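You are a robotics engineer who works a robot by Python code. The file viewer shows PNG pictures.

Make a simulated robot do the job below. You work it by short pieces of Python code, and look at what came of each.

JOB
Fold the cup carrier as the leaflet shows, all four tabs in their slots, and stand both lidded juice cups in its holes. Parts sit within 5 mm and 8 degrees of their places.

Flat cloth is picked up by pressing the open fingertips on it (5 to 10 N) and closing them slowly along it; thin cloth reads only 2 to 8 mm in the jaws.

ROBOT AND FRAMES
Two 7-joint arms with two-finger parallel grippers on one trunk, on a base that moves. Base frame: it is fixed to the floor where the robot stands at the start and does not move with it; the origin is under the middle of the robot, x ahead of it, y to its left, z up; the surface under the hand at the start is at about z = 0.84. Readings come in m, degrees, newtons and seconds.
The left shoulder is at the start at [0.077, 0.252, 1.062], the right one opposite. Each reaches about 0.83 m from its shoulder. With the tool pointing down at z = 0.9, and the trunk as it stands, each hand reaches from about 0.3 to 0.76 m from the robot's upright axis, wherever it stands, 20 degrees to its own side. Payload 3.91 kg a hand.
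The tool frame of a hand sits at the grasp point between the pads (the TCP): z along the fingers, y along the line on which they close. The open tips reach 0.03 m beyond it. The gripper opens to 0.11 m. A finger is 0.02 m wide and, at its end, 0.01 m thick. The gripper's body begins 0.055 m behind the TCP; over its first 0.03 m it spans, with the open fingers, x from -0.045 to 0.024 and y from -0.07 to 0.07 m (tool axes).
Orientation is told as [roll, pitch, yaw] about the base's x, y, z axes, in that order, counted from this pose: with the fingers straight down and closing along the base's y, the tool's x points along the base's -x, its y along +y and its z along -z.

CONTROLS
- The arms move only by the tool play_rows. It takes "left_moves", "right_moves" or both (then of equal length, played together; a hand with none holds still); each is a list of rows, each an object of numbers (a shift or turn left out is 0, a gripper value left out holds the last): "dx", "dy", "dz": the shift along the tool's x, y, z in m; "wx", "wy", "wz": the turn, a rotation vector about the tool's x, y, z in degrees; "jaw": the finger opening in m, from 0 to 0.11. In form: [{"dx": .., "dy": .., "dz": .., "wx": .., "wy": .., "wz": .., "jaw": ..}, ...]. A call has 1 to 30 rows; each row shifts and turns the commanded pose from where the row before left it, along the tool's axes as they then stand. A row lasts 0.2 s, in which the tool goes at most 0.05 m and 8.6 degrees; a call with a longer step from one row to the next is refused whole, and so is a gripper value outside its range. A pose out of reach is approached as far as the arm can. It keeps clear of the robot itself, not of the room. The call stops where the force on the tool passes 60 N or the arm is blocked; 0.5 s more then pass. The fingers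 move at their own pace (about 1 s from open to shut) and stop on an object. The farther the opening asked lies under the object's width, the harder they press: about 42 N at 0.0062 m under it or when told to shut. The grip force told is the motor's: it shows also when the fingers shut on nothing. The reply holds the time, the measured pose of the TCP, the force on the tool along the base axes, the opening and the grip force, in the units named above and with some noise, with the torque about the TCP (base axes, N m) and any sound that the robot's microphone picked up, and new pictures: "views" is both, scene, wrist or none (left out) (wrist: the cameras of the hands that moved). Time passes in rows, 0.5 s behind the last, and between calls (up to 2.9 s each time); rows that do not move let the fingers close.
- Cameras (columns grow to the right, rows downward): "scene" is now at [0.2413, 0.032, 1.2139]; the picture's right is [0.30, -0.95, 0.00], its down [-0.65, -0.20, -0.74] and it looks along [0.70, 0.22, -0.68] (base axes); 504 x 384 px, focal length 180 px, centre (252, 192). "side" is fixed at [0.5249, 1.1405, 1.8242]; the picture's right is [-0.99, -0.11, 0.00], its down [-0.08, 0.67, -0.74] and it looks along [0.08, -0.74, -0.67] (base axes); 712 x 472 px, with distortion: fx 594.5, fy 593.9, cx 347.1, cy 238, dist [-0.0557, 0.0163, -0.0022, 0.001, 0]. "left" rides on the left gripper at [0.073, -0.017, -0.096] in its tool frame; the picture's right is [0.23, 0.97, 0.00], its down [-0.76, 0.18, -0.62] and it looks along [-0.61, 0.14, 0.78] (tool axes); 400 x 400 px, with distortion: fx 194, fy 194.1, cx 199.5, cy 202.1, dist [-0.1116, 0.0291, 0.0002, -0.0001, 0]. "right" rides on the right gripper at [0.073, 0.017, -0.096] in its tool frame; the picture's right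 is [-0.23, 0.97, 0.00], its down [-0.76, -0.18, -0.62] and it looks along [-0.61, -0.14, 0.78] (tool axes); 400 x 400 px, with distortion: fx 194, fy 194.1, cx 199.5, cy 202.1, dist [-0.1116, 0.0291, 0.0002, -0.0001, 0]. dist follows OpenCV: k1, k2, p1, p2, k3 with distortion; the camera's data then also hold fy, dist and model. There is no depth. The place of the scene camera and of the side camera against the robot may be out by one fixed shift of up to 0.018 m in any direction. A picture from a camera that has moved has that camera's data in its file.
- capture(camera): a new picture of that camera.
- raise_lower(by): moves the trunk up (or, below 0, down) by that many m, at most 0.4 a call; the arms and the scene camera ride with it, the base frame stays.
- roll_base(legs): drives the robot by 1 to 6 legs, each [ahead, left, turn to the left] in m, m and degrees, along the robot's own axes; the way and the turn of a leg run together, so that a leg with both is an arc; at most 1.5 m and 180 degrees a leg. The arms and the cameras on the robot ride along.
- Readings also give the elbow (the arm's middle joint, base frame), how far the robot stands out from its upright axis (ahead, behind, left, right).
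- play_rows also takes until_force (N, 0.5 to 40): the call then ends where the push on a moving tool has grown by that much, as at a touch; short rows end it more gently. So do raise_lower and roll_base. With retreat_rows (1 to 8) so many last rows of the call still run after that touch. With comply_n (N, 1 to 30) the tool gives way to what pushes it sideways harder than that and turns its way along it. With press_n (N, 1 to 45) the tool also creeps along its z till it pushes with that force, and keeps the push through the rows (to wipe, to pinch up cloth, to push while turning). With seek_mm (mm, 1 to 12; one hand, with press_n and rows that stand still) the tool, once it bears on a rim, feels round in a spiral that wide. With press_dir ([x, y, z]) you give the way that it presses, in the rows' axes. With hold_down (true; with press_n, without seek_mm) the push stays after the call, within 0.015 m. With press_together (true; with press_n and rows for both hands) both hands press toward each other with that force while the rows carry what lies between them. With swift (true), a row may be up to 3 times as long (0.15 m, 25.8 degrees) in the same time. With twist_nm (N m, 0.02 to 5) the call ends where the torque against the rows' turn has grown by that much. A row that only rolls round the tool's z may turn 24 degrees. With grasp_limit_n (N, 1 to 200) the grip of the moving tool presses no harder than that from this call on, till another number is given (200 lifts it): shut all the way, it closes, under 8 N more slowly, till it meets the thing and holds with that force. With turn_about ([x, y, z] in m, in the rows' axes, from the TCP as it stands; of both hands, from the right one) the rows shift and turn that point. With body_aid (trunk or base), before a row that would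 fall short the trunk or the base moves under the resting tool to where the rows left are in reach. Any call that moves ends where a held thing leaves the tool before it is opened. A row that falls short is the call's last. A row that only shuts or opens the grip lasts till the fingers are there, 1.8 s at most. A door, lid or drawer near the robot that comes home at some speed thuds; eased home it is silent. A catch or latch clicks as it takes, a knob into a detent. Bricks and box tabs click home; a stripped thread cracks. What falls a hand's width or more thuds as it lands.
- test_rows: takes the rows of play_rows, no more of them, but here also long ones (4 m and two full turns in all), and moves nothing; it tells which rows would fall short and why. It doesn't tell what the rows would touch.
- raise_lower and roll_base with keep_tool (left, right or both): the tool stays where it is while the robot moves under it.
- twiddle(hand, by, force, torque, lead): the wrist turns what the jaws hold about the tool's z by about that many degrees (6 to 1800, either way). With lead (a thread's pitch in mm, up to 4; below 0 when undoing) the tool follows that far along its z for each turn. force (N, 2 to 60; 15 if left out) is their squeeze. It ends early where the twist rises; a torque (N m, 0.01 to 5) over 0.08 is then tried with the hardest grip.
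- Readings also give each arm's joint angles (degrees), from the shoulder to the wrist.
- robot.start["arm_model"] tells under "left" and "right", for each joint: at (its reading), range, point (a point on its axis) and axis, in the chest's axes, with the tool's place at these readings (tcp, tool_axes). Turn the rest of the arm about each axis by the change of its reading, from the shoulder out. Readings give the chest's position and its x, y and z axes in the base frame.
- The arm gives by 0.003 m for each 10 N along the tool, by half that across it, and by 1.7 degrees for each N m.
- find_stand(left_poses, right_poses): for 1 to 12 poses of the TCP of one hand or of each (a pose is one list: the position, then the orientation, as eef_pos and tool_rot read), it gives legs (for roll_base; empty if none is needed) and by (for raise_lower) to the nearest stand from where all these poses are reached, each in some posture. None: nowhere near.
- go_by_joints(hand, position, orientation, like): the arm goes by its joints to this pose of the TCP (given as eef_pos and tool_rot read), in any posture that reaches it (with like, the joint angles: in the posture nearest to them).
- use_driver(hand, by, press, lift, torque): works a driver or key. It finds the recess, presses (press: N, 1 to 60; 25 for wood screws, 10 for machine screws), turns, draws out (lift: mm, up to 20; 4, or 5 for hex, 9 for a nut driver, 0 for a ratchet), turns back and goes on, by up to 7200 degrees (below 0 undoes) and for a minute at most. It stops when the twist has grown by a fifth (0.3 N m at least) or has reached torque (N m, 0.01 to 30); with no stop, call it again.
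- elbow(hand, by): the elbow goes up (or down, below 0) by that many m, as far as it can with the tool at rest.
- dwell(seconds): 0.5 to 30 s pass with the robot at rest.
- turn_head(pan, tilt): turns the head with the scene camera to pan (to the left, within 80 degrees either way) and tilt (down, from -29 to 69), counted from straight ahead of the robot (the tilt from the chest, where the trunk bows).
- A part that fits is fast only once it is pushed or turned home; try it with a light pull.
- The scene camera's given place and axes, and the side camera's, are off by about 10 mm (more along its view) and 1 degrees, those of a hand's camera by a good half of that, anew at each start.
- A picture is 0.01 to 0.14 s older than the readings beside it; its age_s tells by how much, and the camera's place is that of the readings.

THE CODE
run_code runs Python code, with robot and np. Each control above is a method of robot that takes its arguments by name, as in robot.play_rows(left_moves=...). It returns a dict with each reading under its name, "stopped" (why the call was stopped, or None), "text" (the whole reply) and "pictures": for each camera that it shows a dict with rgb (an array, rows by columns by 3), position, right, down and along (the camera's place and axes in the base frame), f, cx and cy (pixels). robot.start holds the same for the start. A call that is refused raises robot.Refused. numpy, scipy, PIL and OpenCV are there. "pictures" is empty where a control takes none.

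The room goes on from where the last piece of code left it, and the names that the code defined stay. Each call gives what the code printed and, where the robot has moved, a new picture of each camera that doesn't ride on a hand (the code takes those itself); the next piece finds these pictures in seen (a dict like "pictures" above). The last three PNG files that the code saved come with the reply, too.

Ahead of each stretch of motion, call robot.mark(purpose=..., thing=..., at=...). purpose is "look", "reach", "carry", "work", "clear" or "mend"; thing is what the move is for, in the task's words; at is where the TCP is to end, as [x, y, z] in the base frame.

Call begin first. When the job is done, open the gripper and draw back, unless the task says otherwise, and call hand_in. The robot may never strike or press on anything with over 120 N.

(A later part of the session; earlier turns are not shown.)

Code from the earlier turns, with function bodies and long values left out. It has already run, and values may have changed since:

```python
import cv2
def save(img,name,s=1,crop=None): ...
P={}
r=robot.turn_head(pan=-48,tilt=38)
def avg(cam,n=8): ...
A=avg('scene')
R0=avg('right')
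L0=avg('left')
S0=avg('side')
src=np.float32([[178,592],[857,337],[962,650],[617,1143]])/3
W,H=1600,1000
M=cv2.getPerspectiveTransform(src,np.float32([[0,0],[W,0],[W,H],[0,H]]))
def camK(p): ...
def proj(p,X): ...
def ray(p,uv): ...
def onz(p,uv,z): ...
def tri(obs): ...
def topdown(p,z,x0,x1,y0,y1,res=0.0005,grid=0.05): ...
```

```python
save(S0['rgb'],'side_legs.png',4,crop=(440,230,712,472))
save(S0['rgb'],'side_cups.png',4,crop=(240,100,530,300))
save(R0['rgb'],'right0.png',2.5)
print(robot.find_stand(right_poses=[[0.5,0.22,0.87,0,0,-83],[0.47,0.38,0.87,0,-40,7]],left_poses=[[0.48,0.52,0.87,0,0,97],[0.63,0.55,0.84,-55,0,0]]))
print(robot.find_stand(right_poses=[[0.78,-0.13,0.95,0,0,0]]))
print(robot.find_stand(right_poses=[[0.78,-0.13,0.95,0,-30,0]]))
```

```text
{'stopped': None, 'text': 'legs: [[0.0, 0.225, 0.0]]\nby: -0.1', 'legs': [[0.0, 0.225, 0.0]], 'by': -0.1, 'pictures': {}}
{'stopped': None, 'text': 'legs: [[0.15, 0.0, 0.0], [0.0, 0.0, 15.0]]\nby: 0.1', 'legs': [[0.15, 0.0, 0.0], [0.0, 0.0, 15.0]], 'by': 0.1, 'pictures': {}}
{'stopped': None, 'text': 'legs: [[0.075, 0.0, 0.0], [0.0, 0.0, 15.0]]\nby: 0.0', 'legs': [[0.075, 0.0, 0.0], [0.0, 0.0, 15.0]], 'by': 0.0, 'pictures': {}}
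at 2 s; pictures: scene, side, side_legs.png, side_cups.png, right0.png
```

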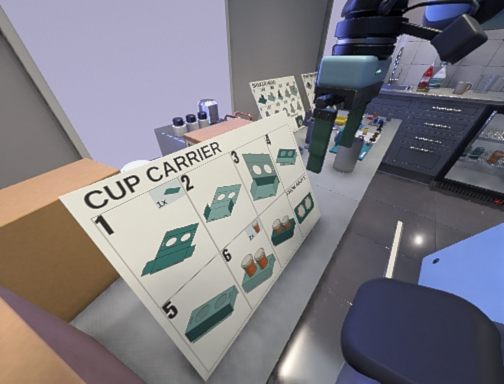

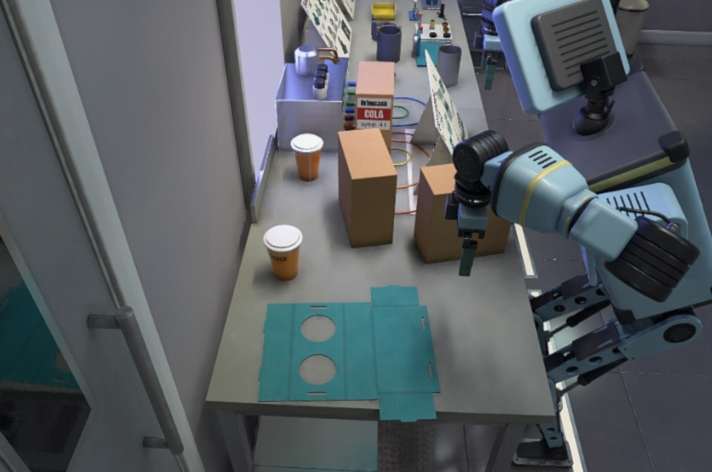

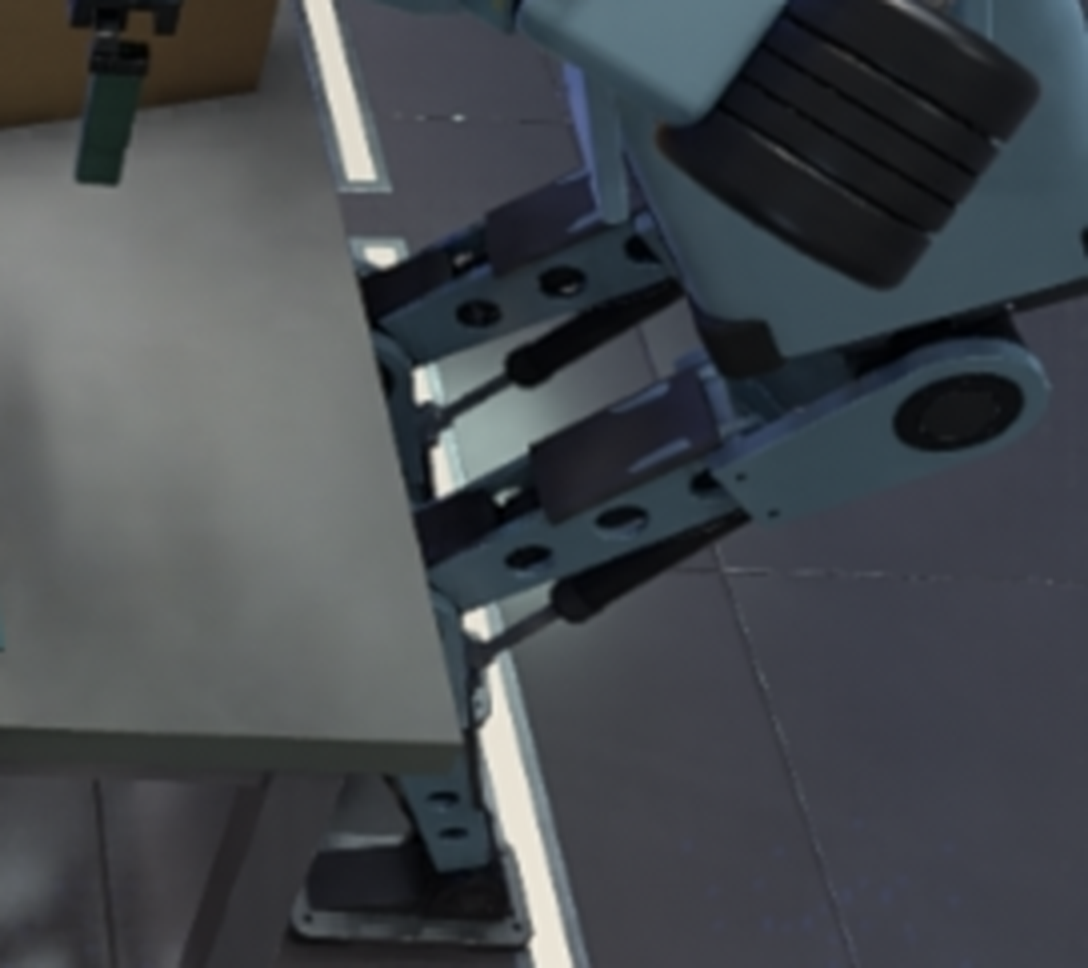

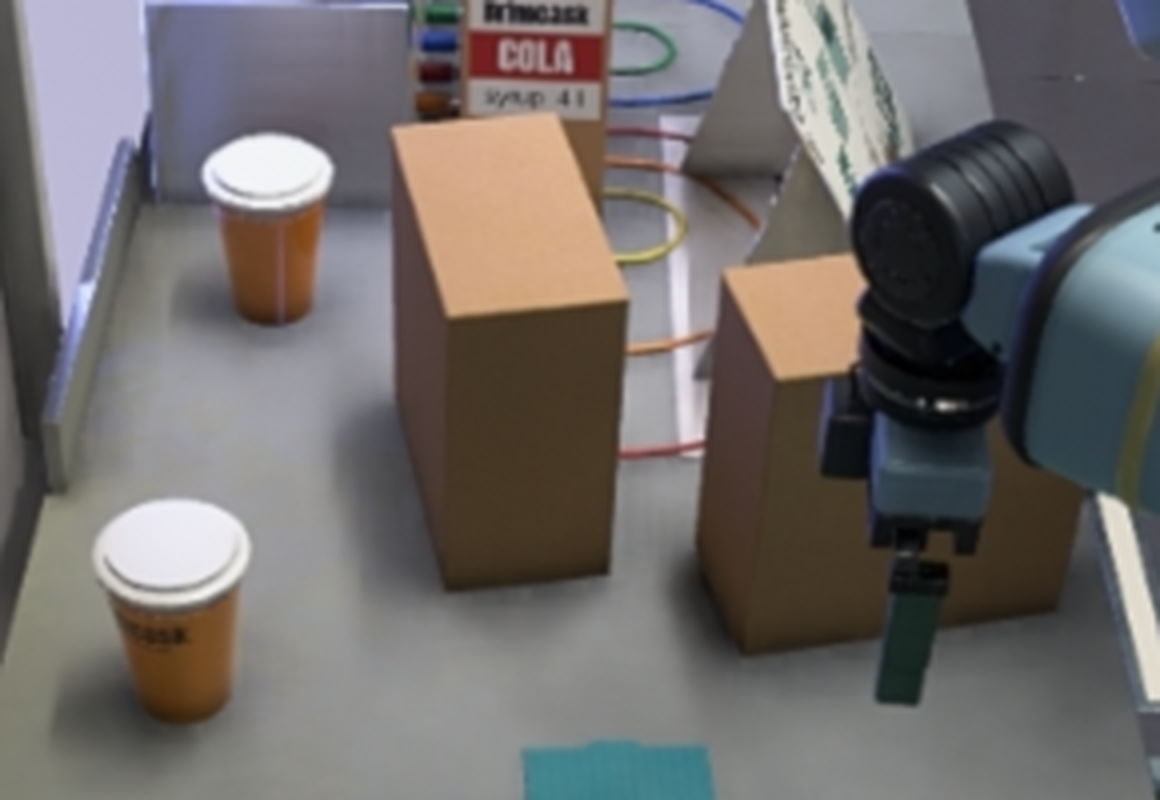

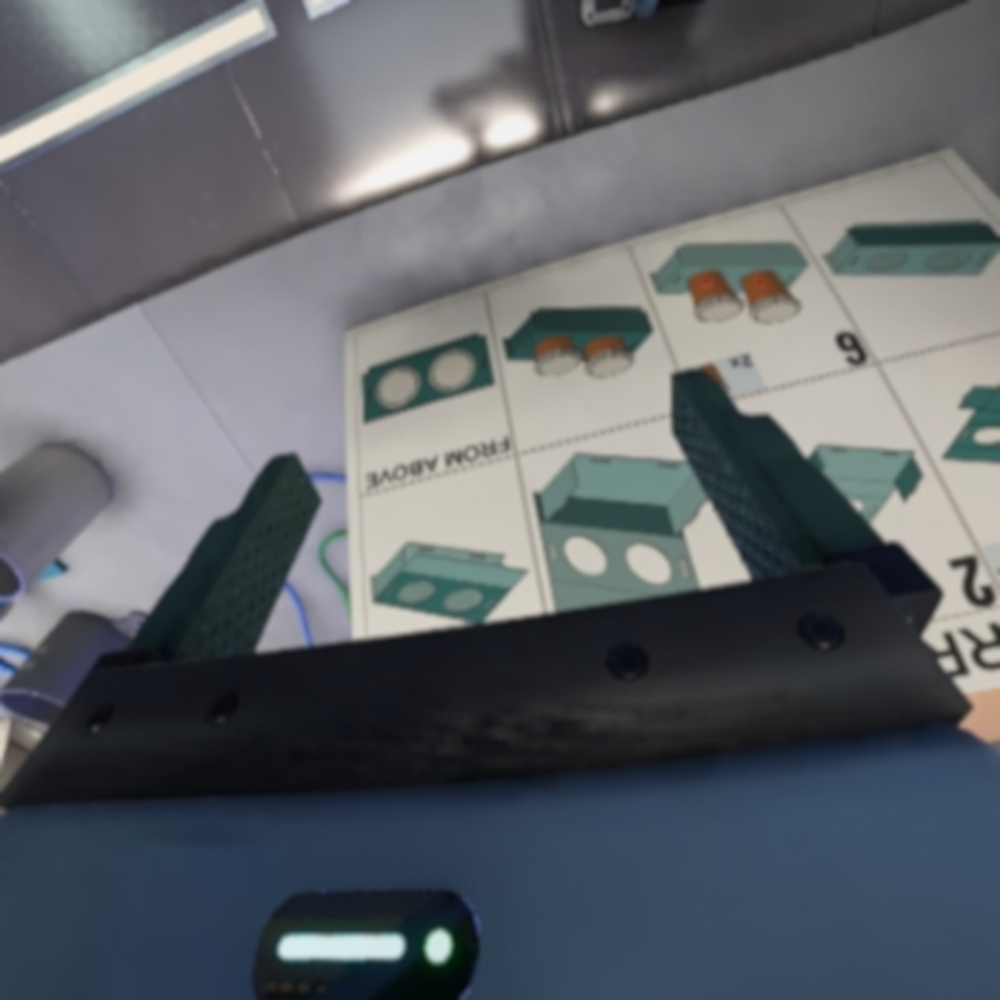

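```python
np.set_printoptions(precision=4,suppress=True,linewidth=160)
def ony(p,uv,y):
    c,v=ray(p,uv); t=(y-c[1])/v[:,1]; return c+v*t[:,None]
lg=lambda a,b:[440+a/4-.5,230+b/4-.5]
cp=lambda a,b:[240+a/4-.5,100+b/4-.5]
print('foot',onz(S0,[lg(292,930),lg(530,945)],0.01))
print('hip',ony(S0,[lg(960,410),lg(410,640)],0.19))
print('tablecorner',onz(S0,[lg(463,742)],0.84))
print('leg top',ony(S0,[lg(275,780),lg(345,785),lg(230,960),lg(290,960)],0.48))
print('box1 foot',onz(S0,[cp(745,655),cp(1058,610),cp(698,548)],0.84))
print('box2 foot',onz(S0,[cp(447,590),cp(608,573),cp(395,398)],0.84))
sc=P['scene']; s25=lambda a,b:[a/2.5-.5,b/2.5-.5]
print('box1 top',tri([(S0,cp(778,380)),(sc,s25(612,438))]),tri([(S0,cp(721,270)),(sc,s25(795,438))]))
print('box2 top',tri([(S0,cp(447,319)),(sc,s25(727,321))]),tri([(S0,cp(627,299)),(sc,s25(745,388))]),tri([(S0,cp(391,128)),(sc,s25(970,324))]),tri([(S0,cp(556,114)),(sc,s25(1051,392))]))
print('cup1 lid',tri([(S0,cp(171,542)),(sc,s25(654,341))]))
for z in (0.95,0.96): print(onz(S0,[cp(171,542),cp(268,163),cp(93,556),cp(251,552)],z))
print('cup foot',onz(S0,[cp(185,692),cp(275,300),cp(138,692),cp(232,692)],0.84))
print('leaflet',tri([(S0,[938/2.2,110/2.2]),(A,[857/3,337/3])]), tri([(sc,s25(1058,408)),(A,[178/3,592/3])]))

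from scipy.spatial.transform import Rotation as Rot
from scipy.optimize import least_squares
R_down=np.array([[-1,0,0],[0,1,0],[0,0,-1.]])
def rpy2R(rpy): return Rot.from_euler('xyz',rpy,degrees=True).as_matrix()@R_down
def R2rpy(R): return Rot.from_matrix(R@R_down.T).as_euler('xyz',degrees=True)
AM=robot.start['arm_model']
def fk(h,q,chest):
    m=AM[h]; cp_,cR=chest
    Rr=np.eye(3); t=np.zeros(3); pts=[]
    for i in range(7):
        p=np.array(m['point'][i]); a=np.array(m['axis'][i]); a=a/np.linalg.norm(a)
        pts.append(Rr@p+t)
        Ri=Rot.from_rotvec(a*np.radians(q[i]-m['at'][i])).as_matrix()
        t=Rr@(p-Ri@p)+t; Rr=Rr@Ri
    tcp=Rr@np.array(m['tcp'])+t; TR=Rr@np.array(m['tool_axes']).T
    return cp_+cR@tcp,cR@TR,(np.array(pts)@cR.T+cp_)
def chest_of(r): return np.array(r['chest position']),np.array(r['chest axes']).T
for h in ('left','right'):
    p,Rm,pts=fk(h,robot.start[h+'_joint angles'],chest_of(robot.start)); print(p,R2rpy(Rm)); print(pts)
```

```text
foot [[ 0.0963  0.1674  0.01  ]
 [-0.0947  0.1615  0.01  ]]
hip [[-0.1539  0.19    0.7366]
 [ 0.1054  0.19    0.4596]]
tablecorner [[0.2044 0.5095 0.84  ]]
leg top [[0.2715 0.48   0.7444]
 [0.2367 0.48   0.7456]
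 [0.2607 0.48   0.5522]
 [0.2286 0.48   0.5587]]
box1 foot [[0.4524 0.1293 0.84  ]
 [0.2652 0.0698 0.84  ]
 [0.4827 0.0379 0.84  ]]
box2 foot [[ 0.6329  0.093   0.84  ]
 [ 0.5367  0.0669  0.84  ]
 [ 0.6872 -0.0889  0.84  ]]
box1 top (array([0.4548, 0.1141, 1.0373]), [array([-1.1, -1.5]), array([-1.7,  1.9])]) (array([0.488 , 0.0048, 1.0345]), [array([-1.3, -3.2]), array([-3.6,  3.6])])
box2 top (array([0.639 , 0.0723, 1.0394]), [array([-1.3, -4.2]), array([-3. ,  3.6])]) (array([0.5398, 0.0419, 1.0355]), [array([-1.1, -2.8]), array([-2.6,  2.9])]) (array([ 0.6937, -0.1305,  1.0376]), [array([-0.3, -5.3]), array([-5.7,  4.7])]) (array([ 0.5928, -0.1628,  1.0343]), [array([-0.2, -5. ]), array([-7.5,  4.9])])
cup1 lid (array([0.7823, 0.1736, 0.9441]), [array([-1.3, -2.7]), array([-1.3,  1.6])])
[[ 0.776   0.1887  0.95  ]
 [ 0.7847 -0.1929  0.95  ]
 [ 0.8163  0.2048  0.95  ]
 [ 0.7308  0.1918  0.95  ]]
[[ 0.7731  0.1996  0.96  ]
 [ 0.7817 -0.1777  0.96  ]
 [ 0.813   0.2155  0.96  ]
 [ 0.7284  0.2027  0.96  ]]
cup foot [[ 0.7745  0.1963  0.84  ]
 [ 0.7841 -0.1888  0.84  ]
 [ 0.8016  0.1994  0.84  ]
 [ 0.7474  0.1932  0.84  ]]
leaflet (array([ 0.4784, -0.4998,  1.0917]), [array([ 1. , -3.4]), array([-1.9,  3.7])]) (array([ 0.3999, -0.0633,  1.1325]), [array([-0.2,  0.3]), array([-0.2, -0.3])])
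[0.3983 0.2978 1.0819] [-0.037  -0.0039 -0.015 ]
[[0.0763 0.1819 1.062 ]
 [0.0763 0.2519 1.062 ]
 [0.0968 0.3318 1.1182]
 [0.1708 0.506  1.2574]
 [0.2553 0.4502 1.2747]
 [0.3983 0.2979 1.2719]
 [0.3983 0.2978 1.217 ]]
[ 0.3201 -0.378   1.1074] [-0.0719 -0.1051 -0.1116]
[[ 0.0763 -0.1821  1.062 ]
 [ 0.0763 -0.2521  1.062 ]
 [ 0.0622 -0.3365  1.1135]
 [ 0.0559 -0.5297  1.2469]
 [ 0.1476 -0.4942  1.2768]
 [ 0.3197 -0.3777  1.2973]
 [ 0.3199 -0.3778  1.2424]]
at 2 s; pictures: none, as the robot has not moved
```

```python
print('leaflet bottom',onz(A,[[617/3,1143/3],[962/3,650/3]],0.84))
print('handle low mount',tri([(S0,[385/2.2,985/2.2]),(sc,s25(362,278))]))
print('handle up mount',tri([(S0,[275/2.2,705/2.2]),(sc,s25(262,18))]))
print('handle low wall',tri([(S0,[322/2.2,972/2.2]),(sc,s25(381,273))]))
def ik(h,p,Rm,chest,q0,wq=0.002):
    rng=np.array(AM[h]['range'])
    def f(q):
        a,b,_=fk(h,q,chest)
        return np.r_[(a-p)*10,Rot.from_matrix(b@Rm.T).as_rotvec()*2,wq*np.radians(q-q0)]
    s=least_squares(f,np.clip(q0,rng[:,0]+2.1,rng[:,1]-2.1),bounds=(rng[:,0]+2,rng[:,1]-2),x_scale=50)
    a,b,pts=fk(h,s.x,chest)
    return s.x,np.linalg.norm(a-p),np.degrees(Rot.from_matrix(b@Rm.T).magnitude()),pts
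def Rz(a): return Rot.from_euler('z',a,degrees=True).as_matrix()
def Rx(a): return Rot.from_euler('x',a,degrees=True).as_matrix()
def Ry(a): return Rot.from_euler('y',a,degrees=True).as_matrix()
yaw0=7.3; O0=np.array([0.433,0.39,0.84])
def B0(u,v,z): return O0+Rz(yaw0)@np.array([u,v,z])
poses={'right':[('pinch',B0(.069,-.15,.03),Rz(yaw0)@Rz(-90)@R_down),('over',B0(.069,-.09,.07),Rz(yaw0)@Rz(-90)@R_down),('hold',B0(.02,-.02,.03),Rz(yaw0)@Ry(-30)@R_down),('fw',B0(-.03,0,.04),Rz(yaw0)@Ry(-35)@R_down)],
'left':[('hold',B0(.069,.07,.03),Rz(yaw0)@Rx(-25)@Rz(90)@R_down),('pinch',B0(.069,.15,.03),Rz(yaw0)@Rz(90)@R_down),('rod0',B0(.27,.13,0),Rz(yaw0)@Rx(-55)@Rz(90)@R_down),('rod1',B0(.13,.12,.16),Rz(yaw0)@Rx(-55)@Rz(90)@R_down),('rod2',B0(.03,.12,.08),Rz(yaw0)@Rx(-55)@Rz(90)@R_down)]}
for by,bx in ((0.3,0.0),(0.36,0.0)):
  ch=chest_of(robot.start); ch=(ch[0]+[bx,by,0],ch[1])
  for h in poses:
    q=np.array(robot.start[h+'_joint angles'])
    for n,p,Rm in poses[h]:
        q,e,er,pts=ik(h,p,Rm,ch,q); print(by,h,n,np.round(q),round(e,4),round(er,1),'elbow',pts[3],'wrist',pts[5])
```

```text
leaflet bottom [[ 0.29   -0.066   0.84  ]
 [ 0.3131 -0.4957  0.84  ]]
handle low mount (array([0.8555, 0.7026, 0.9495]), [array([-2.7, -3.2]), array([-1.1,  1.1])])
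handle up mount (array([0.8561, 0.6971, 1.2557]), [array([-1.3, -2.5]), array([-0.5,  1.1])])
handle low wall (array([0.902 , 0.7001, 0.9465]), [array([-0.8, -1. ]), array([-0.3,  0.4])])
0.3 right pinch [-59. 145.  90. 108. -92.  77. -24.] 0.0485 12.8 elbow [ 0.3661 -0.1183  1.0574] wrist [0.4854 0.1663 1.0555]
0.3 right over [-54. 145.  90. 112. -89.  71. -20.] 0.0784 20.2 elbow [ 0.3656 -0.1183  1.0803] wrist [0.466  0.1735 1.0867]
0.3 right hold [ -64.  145.   88.  129. -129.   65.  -91.] 0.097 23.1 elbow [ 0.3643 -0.1183  1.0295] wrist [0.3695 0.1901 1.0201]
0.3 right fw [ -64.  145.   87.  137. -135.   67.  -85.] 0.1051 25.5 elbow [ 0.3643 -0.1183  1.0291] wrist [0.3285 0.1881 1.0227]
0.3 left hold [-18. 145.  33. 112. -43.  32. -48.] 0.0 0.0 elbow [0.3096 0.7296 1.2223] wrist [0.4824 0.5478 1.0422]
0.3 left pinch [-16. 145.  33. 112. -64.  53. -31.] 0.0 0.0 elbow [0.3023 0.7295 1.2324] wrist [0.4824 0.5475 1.06  ]
0.3 left rod0 [-64. 145.  77.  43. -24.  69. -94.] 0.001 0.3 elbow [0.3633 0.7188 1.0239] wrist [0.6626 0.7075 0.9493]
0.3 left rod1 [-42. 119.  76.  97. -35.  57. -63.] 0.0 0.0 elbow [0.2569 0.8295 1.1067] wrist [0.5269 0.6799 1.109 ]
0.3 left rod2 [-46. 106.  70. 120. -45.  43. -61.] 0.0 0.0 elbow [0.1948 0.864  1.0765] wrist [0.4278 0.6672 1.029 ]
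0.36 right pinch [-58. 145.  90. 104. -91.  85. -28.] 0.019 5.2 elbow [ 0.3662 -0.0583  1.0601] wrist [0.5043 0.2177 1.0592]
0.36 right over [-53. 145.  90. 109. -87.  79. -23.] 0.0467 12.5 elbow [ 0.3653 -0.0583  1.085 ] wrist [0.4802 0.228  1.0941]
0.36 right hold [ -64.  145.   89.  130. -128.   74.  -92.] 0.0603 15.4 elbow [ 0.3644 -0.0583  1.0301] wrist [0.3659 0.2503 1.0265]
0.36 right fw [ -64.  145.   89.  139. -133.   76.  -85.] 0.069 17.9 elbow [ 0.3644 -0.0583  1.0297] wrist [0.3188 0.2469 1.0288]
0.36 left hold [-30. 145.  51. 111. -63.  39. -26.] 0.0 0.0 elbow [0.3379 0.7838 1.1791] wrist [0.4824 0.5478 1.0422]
0.36 left pinch [-27. 145.  51. 111. -73.  63. -19.] 0.0 0.0 elbow [0.3326 0.784  1.1899] wrist [0.4824 0.5475 1.06  ]
0.36 left rod0 [-64. 145.  79.  54. -28.  59. -87.] 0.0056 1.4 elbow [0.3636 0.7786 1.025 ] wrist [0.6547 0.7083 0.9503]
0.36 left rod1 [-41. 125.  76. 100. -38.  49. -57.] 0.0 0.0 elbow [0.283  0.869  1.1154] wrist [0.527  0.6799 1.109 ]
0.36 left rod2 [-44. 115.  67. 123. -50.  33. -51.] 0.0 0.0 elbow [0.2381 0.9029 1.0904] wrist [0.4278 0.6672 1.029 ]
at 2 s; pictures: none, as the robot has not moved
```

```python
def rotm(a,th):
    K=np.array([[0,-a[2],a[1]],[a[2],0,-a[0]],[-a[1],a[0],0]]); return np.eye(3)+np.sin(th)*K+(1-np.cos(th))*K@K
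AMn={h:dict(p=np.array(AM[h]['point']),a=np.array(AM[h]['axis'])/np.linalg.norm(AM[h]['axis'],axis=1,keepdims=True),at=np.array(AM[h]['at']),tcp=np.array(AM[h]['tcp']),T=np.array(AM[h]['tool_axes']).T,rng=np.array(AM[h]['range'])) for h in AM}
def fkj(h,q,chest):
    m=AMn[h]; c,cR=chest; Rr=cR.copy(); t=c.copy(); pts=[];ax=[]
    for i in range(7):
        p=m['p'][i]; pts.append(Rr@p+t); ax.append(Rr@m['a'][i])
        Ri=rotm(m['a'][i],np.radians(q[i]-m['at'][i])); t=Rr@(p-Ri@p)+t; Rr=Rr@Ri
    tcp=Rr@m['tcp']+t; pts=np.array(pts); ax=np.array(ax)
    J=np.r_[np.cross(ax,tcp-pts).T,ax.T]
    return tcp,Rr@m['T'],pts,J
def ikf(h,p,Rm,chest,q0,it=60,marg=2):
    q=np.array(q0,float); lo=AMn[h]['rng'][:,0]+marg; hi=AMn[h]['rng'][:,1]-marg
    for k in range(it):
        a,b,pts,J=fkj(h,q,chest)
        e=np.r_[p-a,0.3*Rot.from_matrix(Rm@b.T).as_rotvec()]; J=J*np.array([1,1,1,.3,.3,.3])[:,None]
        if np.linalg.norm(e)<2e-4: return q,True,pts
        free=np.ones(7,bool)
        for _ in range(3):
            Jf=J*free; dq=Jf.T@np.linalg.solve(Jf@Jf.T+1e-4*np.eye(6),e)
            bad=((q<=lo+1e-6)&(dq<0))|((q>=hi-1e-6)&(dq>0))
            if not bad.any(): break
            free&=~bad
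        s=max(1,np.abs(dq).max()/0.35); q=np.clip(q+np.degrees(dq)/s,lo,hi)
    return q,False,pts
rs=np.random.RandomState(0)
def allik(h,p,Rm,chest,n=40):
    out=[]; rg=AMn[h]['rng']
    for i in range(n):
        q,ok,pts=ikf(h,p,Rm,chest,rs.uniform(rg[:,0],rg[:,1]),it=40)
        if ok: out.append((q,pts))
    return out
def marg(h,q): rg=AMn[h]['rng']; return np.minimum(q-rg[:,0],rg[:,1]-q).min()
for by in (0.33,0.45):
  ch=chest_of(robot.start); ch=(ch[0]+[0,by,0],ch[1])
  for h in poses:
    for n,p,Rm in poses[h]:
        S=allik(h,p,Rm,ch,30)
        for br in (0,1):
            s=[x for x in S if (x[0][1]>90)==br]
            if s:
                q,pts=max(s,key=lambda x:x[1][3][2]); print(by,h,n,'flip' if br else 'norm',len(s),np.round(q),'elbow',np.round(pts[3],2))
```

```text
0.33 right pinch norm 6 [121.  24. -88.  95. -91.  91. -26.] elbow [ 0.39 -0.03  1.05]
0.33 right over norm 5 [ 145.   11. -113.   90.  113.  -73.  153.] elbow [0.39 0.04 1.18]
0.33 right hold norm 7 [ 167.  -12. -133.  113.  -97.   39.  -63.] elbow [0.32 0.17 1.27]
0.33 right fw norm 4 [ 108.    3.  -85.  121.   44. -110.   99.] elbow [0.4  0.09 0.98]
0.33 left hold norm 9 [ 160.   31. -145.  112.  135.  -31.  137.] elbow [0.32 0.74 1.22]
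0.33 left hold flip 4 [-23. 145.  41. 112. 127. -34. 144.] elbow [0.32 0.76 1.2 ]
0.33 left pinch norm 8 [ 163.   31. -145.  112.  -63.   53.  -28.] elbow [0.32 0.74 1.24]
0.33 left pinch flip 4 [-21. 145.  41. 112. 112. -58. 155.] elbow [0.32 0.76 1.22]
0.33 left rod0 norm 16 [ 130.   -1.  145.   46.   91.   88. -126.] elbow [0.41 0.59 1.08]
0.33 left rod1 norm 8 [ 163.  -20.  139.   99.   89.  101. -140.] elbow [0.33 0.49 1.25]
0.33 left rod1 flip 13 [  -6.  145.   18.   99.   23.   48. -106.] elbow [0.27 0.77 1.26]
0.33 left rod2 norm 8 [ 145.   68. -122.  122.  139.  -35.  119.] elbow [0.22 0.88 1.1 ]
0.33 left rod2 flip 7 [  -3.  145.    6.  122. -138.  -35.   45.] elbow [0.26 0.77 1.27]
0.45 right pinch norm 8 [ 157.   28. -139.  103.  -62.   57.  -45.] elbow [0.34 0.06 1.22]
0.45 right pinch flip 7 [-31. 145.  53. 103. -72.  66. -40.] elbow [0.34 0.03 1.17]
0.45 right over norm 9 [ 166.   15. -144.  101.  134.  -53.  132.] elbow [0.33 0.13 1.27]
0.45 right hold norm 11 [ 168.    6. -141.  129.   65.  -40.  122.] elbow [0.33 0.18 1.28]
0.45 right fw norm 10 [ 139.   22. -110.  139. -124.   83.  -65.] elbow [0.38 0.1  1.14]
0.45 left hold norm 10 [ 161.    8. -144.  106.  -25.   22.  -44.] elbow [0.35 0.73 1.25]
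0.45 left pinch norm 4 [ 151.   21. -126.  106.  112.  -61.  168.] elbow [0.37 0.8  1.2 ]
0.45 left rod0 norm 15 [ 132.   16. -145.   53. -157.  -52.   74.] elbow [0.4  0.78 1.09]
0.45 left rod1 norm 13 [ 164.   31. -142.  101.   13.   33.  -89.] elbow [0.31 0.86 1.24]
0.45 left rod1 flip 8 [-20. 145.  45. 101.  -1.  32. -79.] elbow [0.31 0.88 1.22]
0.45 left rod2 norm 15 [ 161.   35. -145.  124.   32.   13. -117.] elbow [0.31 0.88 1.22]
0.45 left rod2 flip 10 [ -19.  145.   35.  124. -147.  -13.   62.] elbow [0.31 0.88 1.22]
at 2 s; pictures: none, as the robot has not moved
```

```python
b=onz(A,[[617/3,1143/3],[962/3,650/3]],0.84); e=(b[1]-b[0]); e/=np.linalg.norm(e)
for uv,bb in (([178/3,592/3],b[0]),([857/3,337/3],b[1])):
    c,v=ray(A,uv); t=((bb-c)@e)/(v[0]@e); print('leaflet top',c+v[0]*t)
def tipose(tip,Rm): return tip-0.03*Rm[:,2],Rm
def Rb(*rs):
    M=Rz(yaw0)
    for r_ in rs: M=M@r_
    return M@R_down
sl=0.03
poses={'right':[('pinch',*tipose(B0(.069,-.15+sl,0),Rb(Rz(-90)))),('over',*tipose(B0(.069,-.09+sl,.035),Rb(Rx(12),Rz(-90)))),('hold',*tipose(B0(.035,-.02+sl,0),Rb(Rz(20),Ry(-28)))),('fw',*tipose(B0(-.03,-0.02+sl,.07),Rb(Rz(30),Ry(-35)))),('fw2',*tipose(B0(0,-0.02+sl,.015),Rb(Rz(30),Ry(-35))))],
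'left':[('hold',*tipose(B0(.069,.06,0),Rb(Rx(-45),Rz(90)))),('under',*tipose(B0(.069,.15+sl,-0.02),Rb(Rx(-50),Rz(90)))),('over',*tipose(B0(.069,.09+sl,0.035),Rb(Rx(-50),Rz(90)))),('rod0',*tipose(B0(.27,.105+sl,-.02),Rb(Rx(-55),Rz(90)))),('rod1',*tipose(B0(.13,.1+sl,.155),Rb(Rx(-55),Rz(90)))),('rod2',*tipose(B0(.03,.09+sl,.07),Rb(Rx(-55),Rz(90))))]}
def mkchest(x,y,hd,z,cx,bow): return np.array([x,y,0])+Rz(hd)@np.array([cx,0,z]),Rz(hd)@Ry(bow)
def arc(h,p,Rm,ch,q0):
    res=[]
    for j1 in range(-62,50,8):
        q=np.array(q0,float); q[0]=j1; q[2]=20-j1 if j1<20 else 0
        q,ok,pts=ikf(h,p,Rm,ch,q)
        if ok and q[1]>90: res.append((q,pts))
    return res
for cfg in ((0,.48,0,1.073,.059,32.3),(0,.48,0,1.13,.035,25),(0,.50,0,1.13,.035,25)):
  ch=mkchest(*cfg); print(cfg)
  for h in poses:
    for n,p,Rm in poses[h]:
        s=arc(h,p,Rm,ch,robot.start[h+'_joint angles'])
        if s:
            q,pts=max(s,key=lambda x:marg(h,x[0])); zs=[x[1][3][2] for x in s]
            print(' ',h,n,np.round(q),'m',round(marg(h,q)),'elb',np.round(pts[3],2),'z',np.round([min(zs),max(zs)],2))
        else: print(' ',h,n,'NONE')
```

```text
leaflet top [ 0.4564 -0.0571  1.1047]
leaflet top [ 0.4661 -0.4875  1.1051]
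(0, 0.48, 0, 1.073, 0.059, 32.3)
  right pinch [-42. 140.  69. 103. -81.  77. -37.] m 7 elb [0.34 0.03 1.12] z [1.12 1.18]
  right over [-39. 142.  70. 103. -70.  69. -38.] m 5 elb [0.34 0.04 1.14] z [1.14 1.18]
  right hold [ -53.  143.   79.  130. -119.   71. -108.] m 4 elb [0.36 0.05 1.08] z [1.08 1.12]
  right fw NONE
  right fw2 [ -44.  138.   69.  140. -127.   60. -107.] m 4 elb [0.34 0.03 1.12] z [1.06 1.19]
  left hold [-62. 145.  84. 109. -87.  39. -13.] m 2 elb [0.36 0.9  1.04] z [1.04 1.04]
  left under [-47. 128.  58. 115. -51.  23. -54.] m 19 elb [0.3  0.98 1.09] z [1.07 1.15]
  left over [-42. 136.  62. 115. -58.  24. -36.] m 11 elb [0.33 0.94 1.12] z [1.12 1.19]
  left rod0 NONE
  left rod1 [-38. 135.  74. 102. -40.  40. -47.] m 12 elb [0.32 0.95 1.14] z [1.14 1.23]
  left rod2 [-37. 132.  60. 124. -58.  18. -32.] m 15 elb [0.31 0.96 1.14] z [1.14 1.2 ]
(0, 0.48, 0, 1.13, 0.035, 25)
  right pinch [-54. 144.  65.  97. -83.  70. -40.] m 3 elb [0.33 0.05 1.16] z [1.16 1.18]
  right over [-51. 145.  65.  97. -72.  63. -42.] m 2 elb [0.34 0.06 1.18] z [1.18 1.18]
  right hold NONE
  right fw [ -35.  145.   51.  142. -132.   48.  -93.] m 2 elb [0.31 0.06 1.25] z [1.13 1.25]
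  right fw2 [ -59.  140.   65.  134. -137.   56. -107.] m 7 elb [0.32 0.03 1.14] z [1.12 1.19]
  left hold NONE
  left under [-56. 136.  49. 106. -24.  18. -83.] m 10 elb [0.31 0.95 1.14] z [1.12 1.16]
  left over [-55. 141.  58. 107. -48.  19. -51.] m 6 elb [0.33 0.92 1.15] z [1.15 1.19]
  left rod0 NONE
  left rod1 [-52. 138.  72.  97. -38.  37. -56.] m 9 elb [0.31 0.94 1.17] z [1.17 1.24]
  left rod2 [-51. 136.  57. 118. -48.  14. -49.] m 11 elb [0.31 0.94 1.17] z [1.17 1.21]
(0, 0.5, 0, 1.13, 0.035, 25)
  right pinch [-55. 141.  65.  97. -84.  71. -42.] m 6 elb [0.33 0.06 1.16] z [1.16 1.2 ]
  right over [-51. 142.  66.  98. -72.  64. -44.] m 5 elb [0.33 0.06 1.18] z [1.18 1.21]
  right hold [ -61.  142.   68.  125. -126.   61. -108.] m 5 elb [0.33 0.07 1.13] z [1.12 1.16]
  right fw NONE
  right fw2 [ -54.  137.   59.  135. -138.   52. -106.] m 9 elb [0.31 0.04 1.16] z [1.12 1.22]
  left hold NONE
  left under [-58. 138.  51. 106. -30.  16. -76.] m 8 elb [0.32 0.96 1.14] z [1.12 1.16]
  left over [-54. 144.  57. 107. -48.  17. -49.] m 3 elb [0.34 0.93 1.16] z [1.16 1.17]
  left rod0 NONE
  left rod1 [-51. 140.  71.  97. -38.  35. -54.] m 7 elb [0.32 0.94 1.18] z [1.18 1.23]
  left rod2 [-50. 140.  55. 117. -48.  11. -47.] m 7 elb [0.32 0.95 1.18] z [1.18 1.21]
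at 2 s; pictures: none, as the robot has not moved
```

```python
def arcn(h,p,Rm,ch,q0=(150,15,-125,100,-60,55,-45)):
    res=[]
    for j1 in range(60,170,10):
        q=np.array(q0,float); q[0]=j1; q[2]=max(-144,20-j1)
        q,ok,pts=ikf(h,p,Rm,ch,q)
        if ok and q[1]<90: res.append((q,pts))
    return res
poses['right'][2]=('hold',*tipose(B0(.035,-.02+sl,0),Rb(Ry(-28))))
poses['right'][3]=('fw',*tipose(B0(-.03,sl,.07),Rb(Ry(-25))))
poses['right'][4]=('fw2',*tipose(B0(0,sl,.015),Rb(Ry(-28))))
poses['left'][0]=('hold',*tipose(B0(.069,.05,0),Rb(Rx(-25),Rz(90))))
poses['left'].append(('pinch',*tipose(B0(.069,.15+sl,0),Rb(Rz(90)))))
for cfg in ((0,.38,0,1.073,.059,32.3),(0,.44,0,1.073,.059,32.3)):
  ch=mkchest(*cfg); print(cfg)
  for h in poses:
    for n,p,Rm in poses[h]:
      for nm,s in (('N',arcn(h,p,Rm,ch)),('F',arc(h,p,Rm,ch,robot.start[h+'_joint angles']))):
        if nm=='N' and h=='right': s=[x for x in s if x[1][3][2]>1.12]
        if s:
            q,pts=max(s,key=lambda x:marg(h,x[0])); zs=[x[1][3][2] for x in s]
            print(' ',h,n,nm,np.round(q),'m',round(marg(h,q)),'elb',np.round(pts[3],2),'z',np.round([min(zs),max(zs)],2))
ch=mkchest(0,.40,0,1.073,.059,32.3)
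for h,p,Rm in (('right',B0(.069,-.13,.26),Rb(Rz(-90))),('left',B0(.069,.12,.18),Rb(Rx(-25),Rz(90)))):
    s=arcn(h,p,Rm,ch); q1,pts=max(s,key=lambda x:marg(h,x[0])+(100*min(0,x[1][3][2]-1.2) if h=='right' else 0))
    print(h,np.round(q1)); q0=np.array(robot.start[h+'_joint angles'])
    for t in np.linspace(0,1,9):
        a,b_,pts=fk(h,q0+(q1-q0)*t,ch); print('  ',np.round(a,2),np.round(b_[:,2],2),'elb',np.round(pts[3],2))
```

```text
(0, 0.38, 0, 1.073, 0.059, 32.3)
  right pinch N [ 136.   26. -108.   98.  -79.   76.  -28.] m 34 elb [0.38 0.01 1.13] z [1.13 1.23]
  right over N [ 135.   25. -102.   97.  -73.   72.  -28.] m 35 elb [0.38 0.02 1.13] z [1.13 1.23]
  right hold N [ 138.    9. -109.  116. -112.   74.  -75.] m 28 elb [0.4  0.1  1.14] z [1.14 1.27]
  right fw N [145.   7. -99. 122. -98.  81. -71.] m 22 elb [0.39 0.12 1.19] z [1.12 1.29]
  right fw2 N [ 141.    5. -107.  119. -109.   76.  -69.] m 25 elb [0.4  0.13 1.16] z [1.13 1.28]
  left hold N [ 130.   38. -104.  110.  -81.   55.  -15.] m 34 elb [0.35 0.82 1.09] z [0.96 1.21]
  left hold F [-41. 144.  65. 110. -74.  47. -17.] m 3 elb [0.35 0.8  1.13] z [1.13 1.14]
  left under N [ 122.   68. -108.  112.  -50.   40.  -66.] m 32 elb [0.23 0.93 1.05] z [0.91 1.09]
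  left under F [-35. 118.  43. 112. -30.  33. -81.] m 29 elb [0.25 0.92 1.11] z [1.05 1.15]
  left over N [ 82.  55. -48. 115. -79.  63. -36.] m 29 elb [0.25 0.89 0.94] z [0.92 1.12]
  left over F [-37. 122.  56. 115. -42.  32. -59.] m 25 elb [0.27 0.9  1.12] z [1.08 1.19]
  left rod0 N [109.  34. -85.  50. -41.  66. -84.] m 48 elb [0.36 0.79 1.  ] z [0.93 1.03]
  left rod1 N [120.  57. -77. 100. -52.  60. -47.] m 44 elb [0.28 0.9  1.06] z [0.96 1.15]
  left rod1 F [-42. 123.  78. 100. -38.  52. -56.] m 24 elb [0.27 0.9  1.11] z [1.11 1.24]
  left rod2 N [ 149.   64. -127.  124.  -40.   30.  -59.] m 20 elb [0.24 0.92 1.12] z [0.93 1.12]
  left rod2 F [-23. 120.  43. 124. -29.  27. -69.] m 20 elb [0.24 0.91 1.15] z [1.08 1.2 ]
  left pinch N [ 131.   45. -101.  112.  -86.   83.  -16.] m 32 elb [0.33 0.85 1.1 ] z [0.99 1.24]
  left pinch F [-41. 137.  69. 112. -82.  76. -17.] m 10 elb [0.33 0.84 1.13] z [1.13 1.2 ]
(0, 0.44, 0, 1.073, 0.059, 32.3)
  right pinch N [ 136.   35. -108.  102.  -81.   78.  -33.] m 34 elb [0.36 0.02 1.12] z [1.12 1.23]
  right pinch F [-45. 145.  72. 102. -81.  78. -33.] m 2 elb [0.36 0.02 1.12] z [1.12 1.12]
  right over N [ 141.   32. -110.  101.  -69.   68.  -35.] m 29 elb [0.36 0.03 1.15] z [1.15 1.23]
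  right hold N [ 136.   20. -109.  124. -115.   75.  -78.] m 20 elb [0.39 0.1  1.13] z [1.13 1.28]
  right fw N [ 152.   17. -105.  131.  -97.   74.  -72.] m 13 elb [0.36 0.12 1.22] z [1.14 1.29]
  right fw2 N [ 154.   10. -120.  128. -108.   62.  -65.] m 16 elb [0.37 0.16 1.22] z [1.15 1.29]
  left hold N [ 132.   28. -105.  106.  -81.   53.   -9.] m 38 elb [0.38 0.82 1.1 ] z [0.97 1.21]
  left under N [ 75.  55. -49. 114. -82.  59. -41.] m 30 elb [0.23 0.95 0.92] z [0.9  1.09]
  left under F [-44. 123.  54. 114. -43.  27. -65.] m 22 elb [0.28 0.96 1.09] z [1.06 1.15]
  left over N [ 136.   51. -115.  116.  -56.   29.  -42.] m 28 elb [0.3  0.93 1.1 ] z [0.92 1.13]
  left over F [-45. 129.  66. 116. -57.  30. -41.] m 18 elb [0.3  0.93 1.1 ] z [1.1 1.2]
  left rod0 N [106.  30. -78.  54. -51.  62. -76.] m 52 elb [0.37 0.83 0.98] z [0.93 1.03]
  left rod1 N [121.  51. -79. 102. -57.  54. -39.] m 42 elb [0.31 0.93 1.06] z [0.97 1.16]
  left rod1 F [-40. 130.  76. 102. -39.  45. -51.] m 17 elb [0.3  0.93 1.13] z [1.13 1.25]
  left rod2 N [ 93.  55. -60. 125. -82.  51. -23.] m 19 elb [0.27 0.95 0.97] z [0.92 1.14]
  left rod2 F [-42. 124.  66. 125. -57.  26. -38.] m 19 elb [0.28 0.95 1.11] z [1.11 1.2 ]
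  left pinch N [ 133.   35. -103.  110.  -84.   80.  -10.] m 34 elb [0.36 0.86 1.11] z [1.   1.25]
  left pinch F [-47. 145.  77. 110. -84.  80. -10.] m 2 elb [0.36 0.86 1.11] z [1.11 1.11]
right [152.  27. -94.  85. -64. 102. -37.]
   [0.32 0.02 1.11] [ 0. -0. -1.] elb [ 0.06 -0.13  1.25]
   [ 0.33 -0.01  1.09] [ 0.07  0.22 -0.97] elb [ 0.05 -0.16  1.18]
   [ 0.36 -0.02  1.07] [ 0.1   0.41 -0.91] elb [ 0.07 -0.18  1.11]
   [ 0.39 -0.    1.05] [ 0.06  0.55 -0.84] elb [ 0.12 -0.18  1.06]
   [0.44 0.04 1.04] [-0.01  0.6  -0.8 ] elb [ 0.18 -0.17  1.04]
   [0.47 0.1  1.04] [-0.1   0.57 -0.81] elb [ 0.25 -0.14  1.05]
   [0.5  0.17 1.06] [-0.14  0.45 -0.88] elb [ 0.31 -0.09  1.09]
   [0.51 0.23 1.08] [-0.11  0.26 -0.96] elb [ 0.34 -0.04  1.15]
   [0.52 0.27 1.1 ] [-0. -0. -1.] elb [0.35 0.02 1.22]
left [135.  44. -84. 108. -69.  77. -16.]
   [0.4  0.7  1.08] [-0. -0. -1.] elb [0.17 0.91 1.26]
   [0.4  0.76 1.08] [ 0.1  -0.13 -0.99] elb [0.12 0.94 1.22]
   [0.4  0.8  1.07] [ 0.17 -0.28 -0.94] elb [0.09 0.97 1.16]
   [0.41 0.81 1.04] [ 0.22 -0.44 -0.87] elb [0.09 0.98 1.1 ]
   [0.43 0.78 1.01] [ 0.21 -0.56 -0.8 ] elb [0.12 0.98 1.05]
   [0.46 0.72 1.  ] [ 0.16 -0.64 -0.75] elb [0.18 0.97 1.03]
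   [0.48 0.65 1.01] [ 0.08 -0.65 -0.76] elb [0.24 0.94 1.03]
   [0.49 0.57 1.02] [ 0.03 -0.58 -0.82] elb [0.29 0.91 1.06]
   [0.49 0.52 1.02] [ 0.05 -0.42 -0.91] elb [0.33 0.86 1.12]
at 2 s; pictures: none, as the robot has not moved
```

```python
print(A['along'],A['position'])
def show(r,keys=None):
    for k in ['stopped','time','left_eef_pos','left_tool_rot','left_force','left_torque','left_gripper_width','left_joint angles','left_elbow','right_eef_pos','right_tool_rot','right_force','right_torque','right_gripper_width','right_joint angles','right_elbow','chest position']:
        if k in r and (keys is None or any(s in k for s in keys) or k in('stopped',)): print(k,r[k])
    extra=[k for k in r if k not in robot.start]
    for k in extra: print(k,r[k])
robot.mark(purpose="reach",thing="cup carrier",at=[0.40,0.72,1.17])
r=robot.raise_lower(by=0.09); print(r['text'])
```

```text
[ 0.5274 -0.5861 -0.6151] [ 0.2139 -0.0836  1.2228]
time: 3.5
left_eef_pos: [0.4003, 0.2969, 1.1715]
left_tool_rot: [0.0, 0.1, -0.1]
left_force: [0.2, 0.3, 0.0]
left_torque: [-0.02, -0.01, 0.02]
left_gripper_width: 0.1101
left_grip_force: 0.1
left_joint angles: [4.7, 129.9, 41.1, 113.6, -50.6, 87.2, -136.1]
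left_elbow: [0.1633, 0.4954, 1.3573]
right_eef_pos: [0.3211, -0.3778, 1.1955]
right_tool_rot: [0.0, -0.3, 0.0]
right_force: [-0.2, 0.5, 0.4]
right_torque: [-0.01, 0.02, 0.04]
right_gripper_width: 0.1099
right_grip_force: 0.1
right_joint angles: [28.7, 114.2, 28.5, 120.1, -52.4, 102.2, -140.1]
right_elbow: [0.0771, -0.5489, 1.3038]
trunk travel left (down, up): [-0.415, 0.099]
robot x, y, heading: [-0.0004, 0.0004, 0.1]
stands out: [0.452, 0.285, 0.575, 0.629]
chest position: [0.043, -0.0012, 1.16]
chest axes: [[0.9039, 0.0, -0.4277], [0.0, 1.0, 0.0], [0.4277, 0.0, 0.9039]]
head pan, tilt: [-48.0, 38.0]
at 3 s; pictures: scene, side
```

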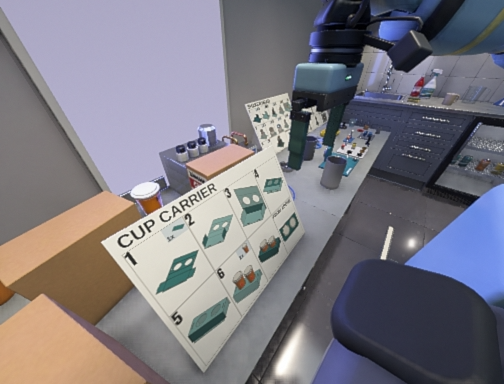

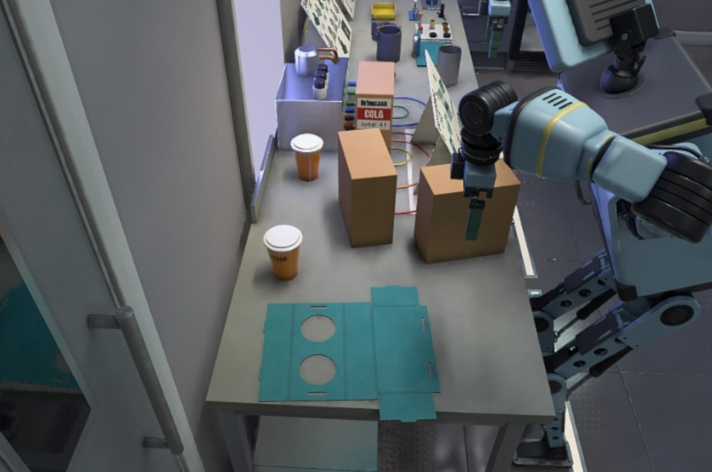

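```python
L1=avg('left',5); A1=avg('scene',5); R1=avg('right',5); S1=avg('side',5); st1=r
print(A1['position'],A1['along'])
r=robot.roll_base(legs=[[0.0,0.42,0.0]]); print(r['text'])
r=robot.turn_head(pan=-6,tilt=55)
A2=avg('scene'); L2=avg('left'); R2=avg('right'); st2=r
print(A2['position'],A2['along'])
save(A2['rgb'],'scene.png',2.5); save(L2['rgb'],'left.png',2.5); save(R2['rgb'],'right.png',2.5)
```

```text
[ 0.1826 -0.0836  1.3192] [ 0.5273 -0.586  -0.6152]
time: 10.7
left_eef_pos: [0.4032, 0.6088, 1.1704]
left_tool_rot: [0.1, -0.2, -0.5]
left_force: [-0.4, 0.3, 0.8]
left_torque: [0.0, 0.0, 0.01]
left_gripper_width: 0.1101
left_grip_force: 0.0
left_joint angles: [4.7, 129.9, 41.1, 113.5, -50.7, 87.1, -136.1]
left_elbow: [0.1655, 0.8086, 1.3553]
right_eef_pos: [0.3189, -0.0661, 1.198]
right_tool_rot: [0.0, -0.1, -0.6]
right_force: [-0.6, 1.1, -0.2]
right_torque: [-0.04, 0.02, -0.01]
right_gripper_width: 0.1099
right_grip_force: 0.1
right_joint angles: [28.6, 114.4, 28.5, 119.9, -52.3, 102.2, -140.1]
right_elbow: [0.0739, -0.236, 1.3055]
trunk travel left (down, up): [-0.414, 0.1]
robot x, y, heading: [0.0002, 0.3123, -0.7]
stands out: [0.452, 0.285, 0.575, 0.629]
chest position: [0.0427, 0.3147, 1.1608]
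chest axes: [[0.9039, -0.0061, -0.4276], [0.0067, 1.0, 0.0], [0.4276, -0.0029, 0.904]]
head pan, tilt: [-48.0, 38.0]
stops so far: 1
stopped in leg 1: the robot was blocked (the scanner: something stands in the base's way); the commanded pose is now the measured one
[0.1987 0.3034 1.2888] [ 0.5703 -0.0639 -0.8189]
at 12 s; pictures: scene, side, scene.png, left.png, right.png
```

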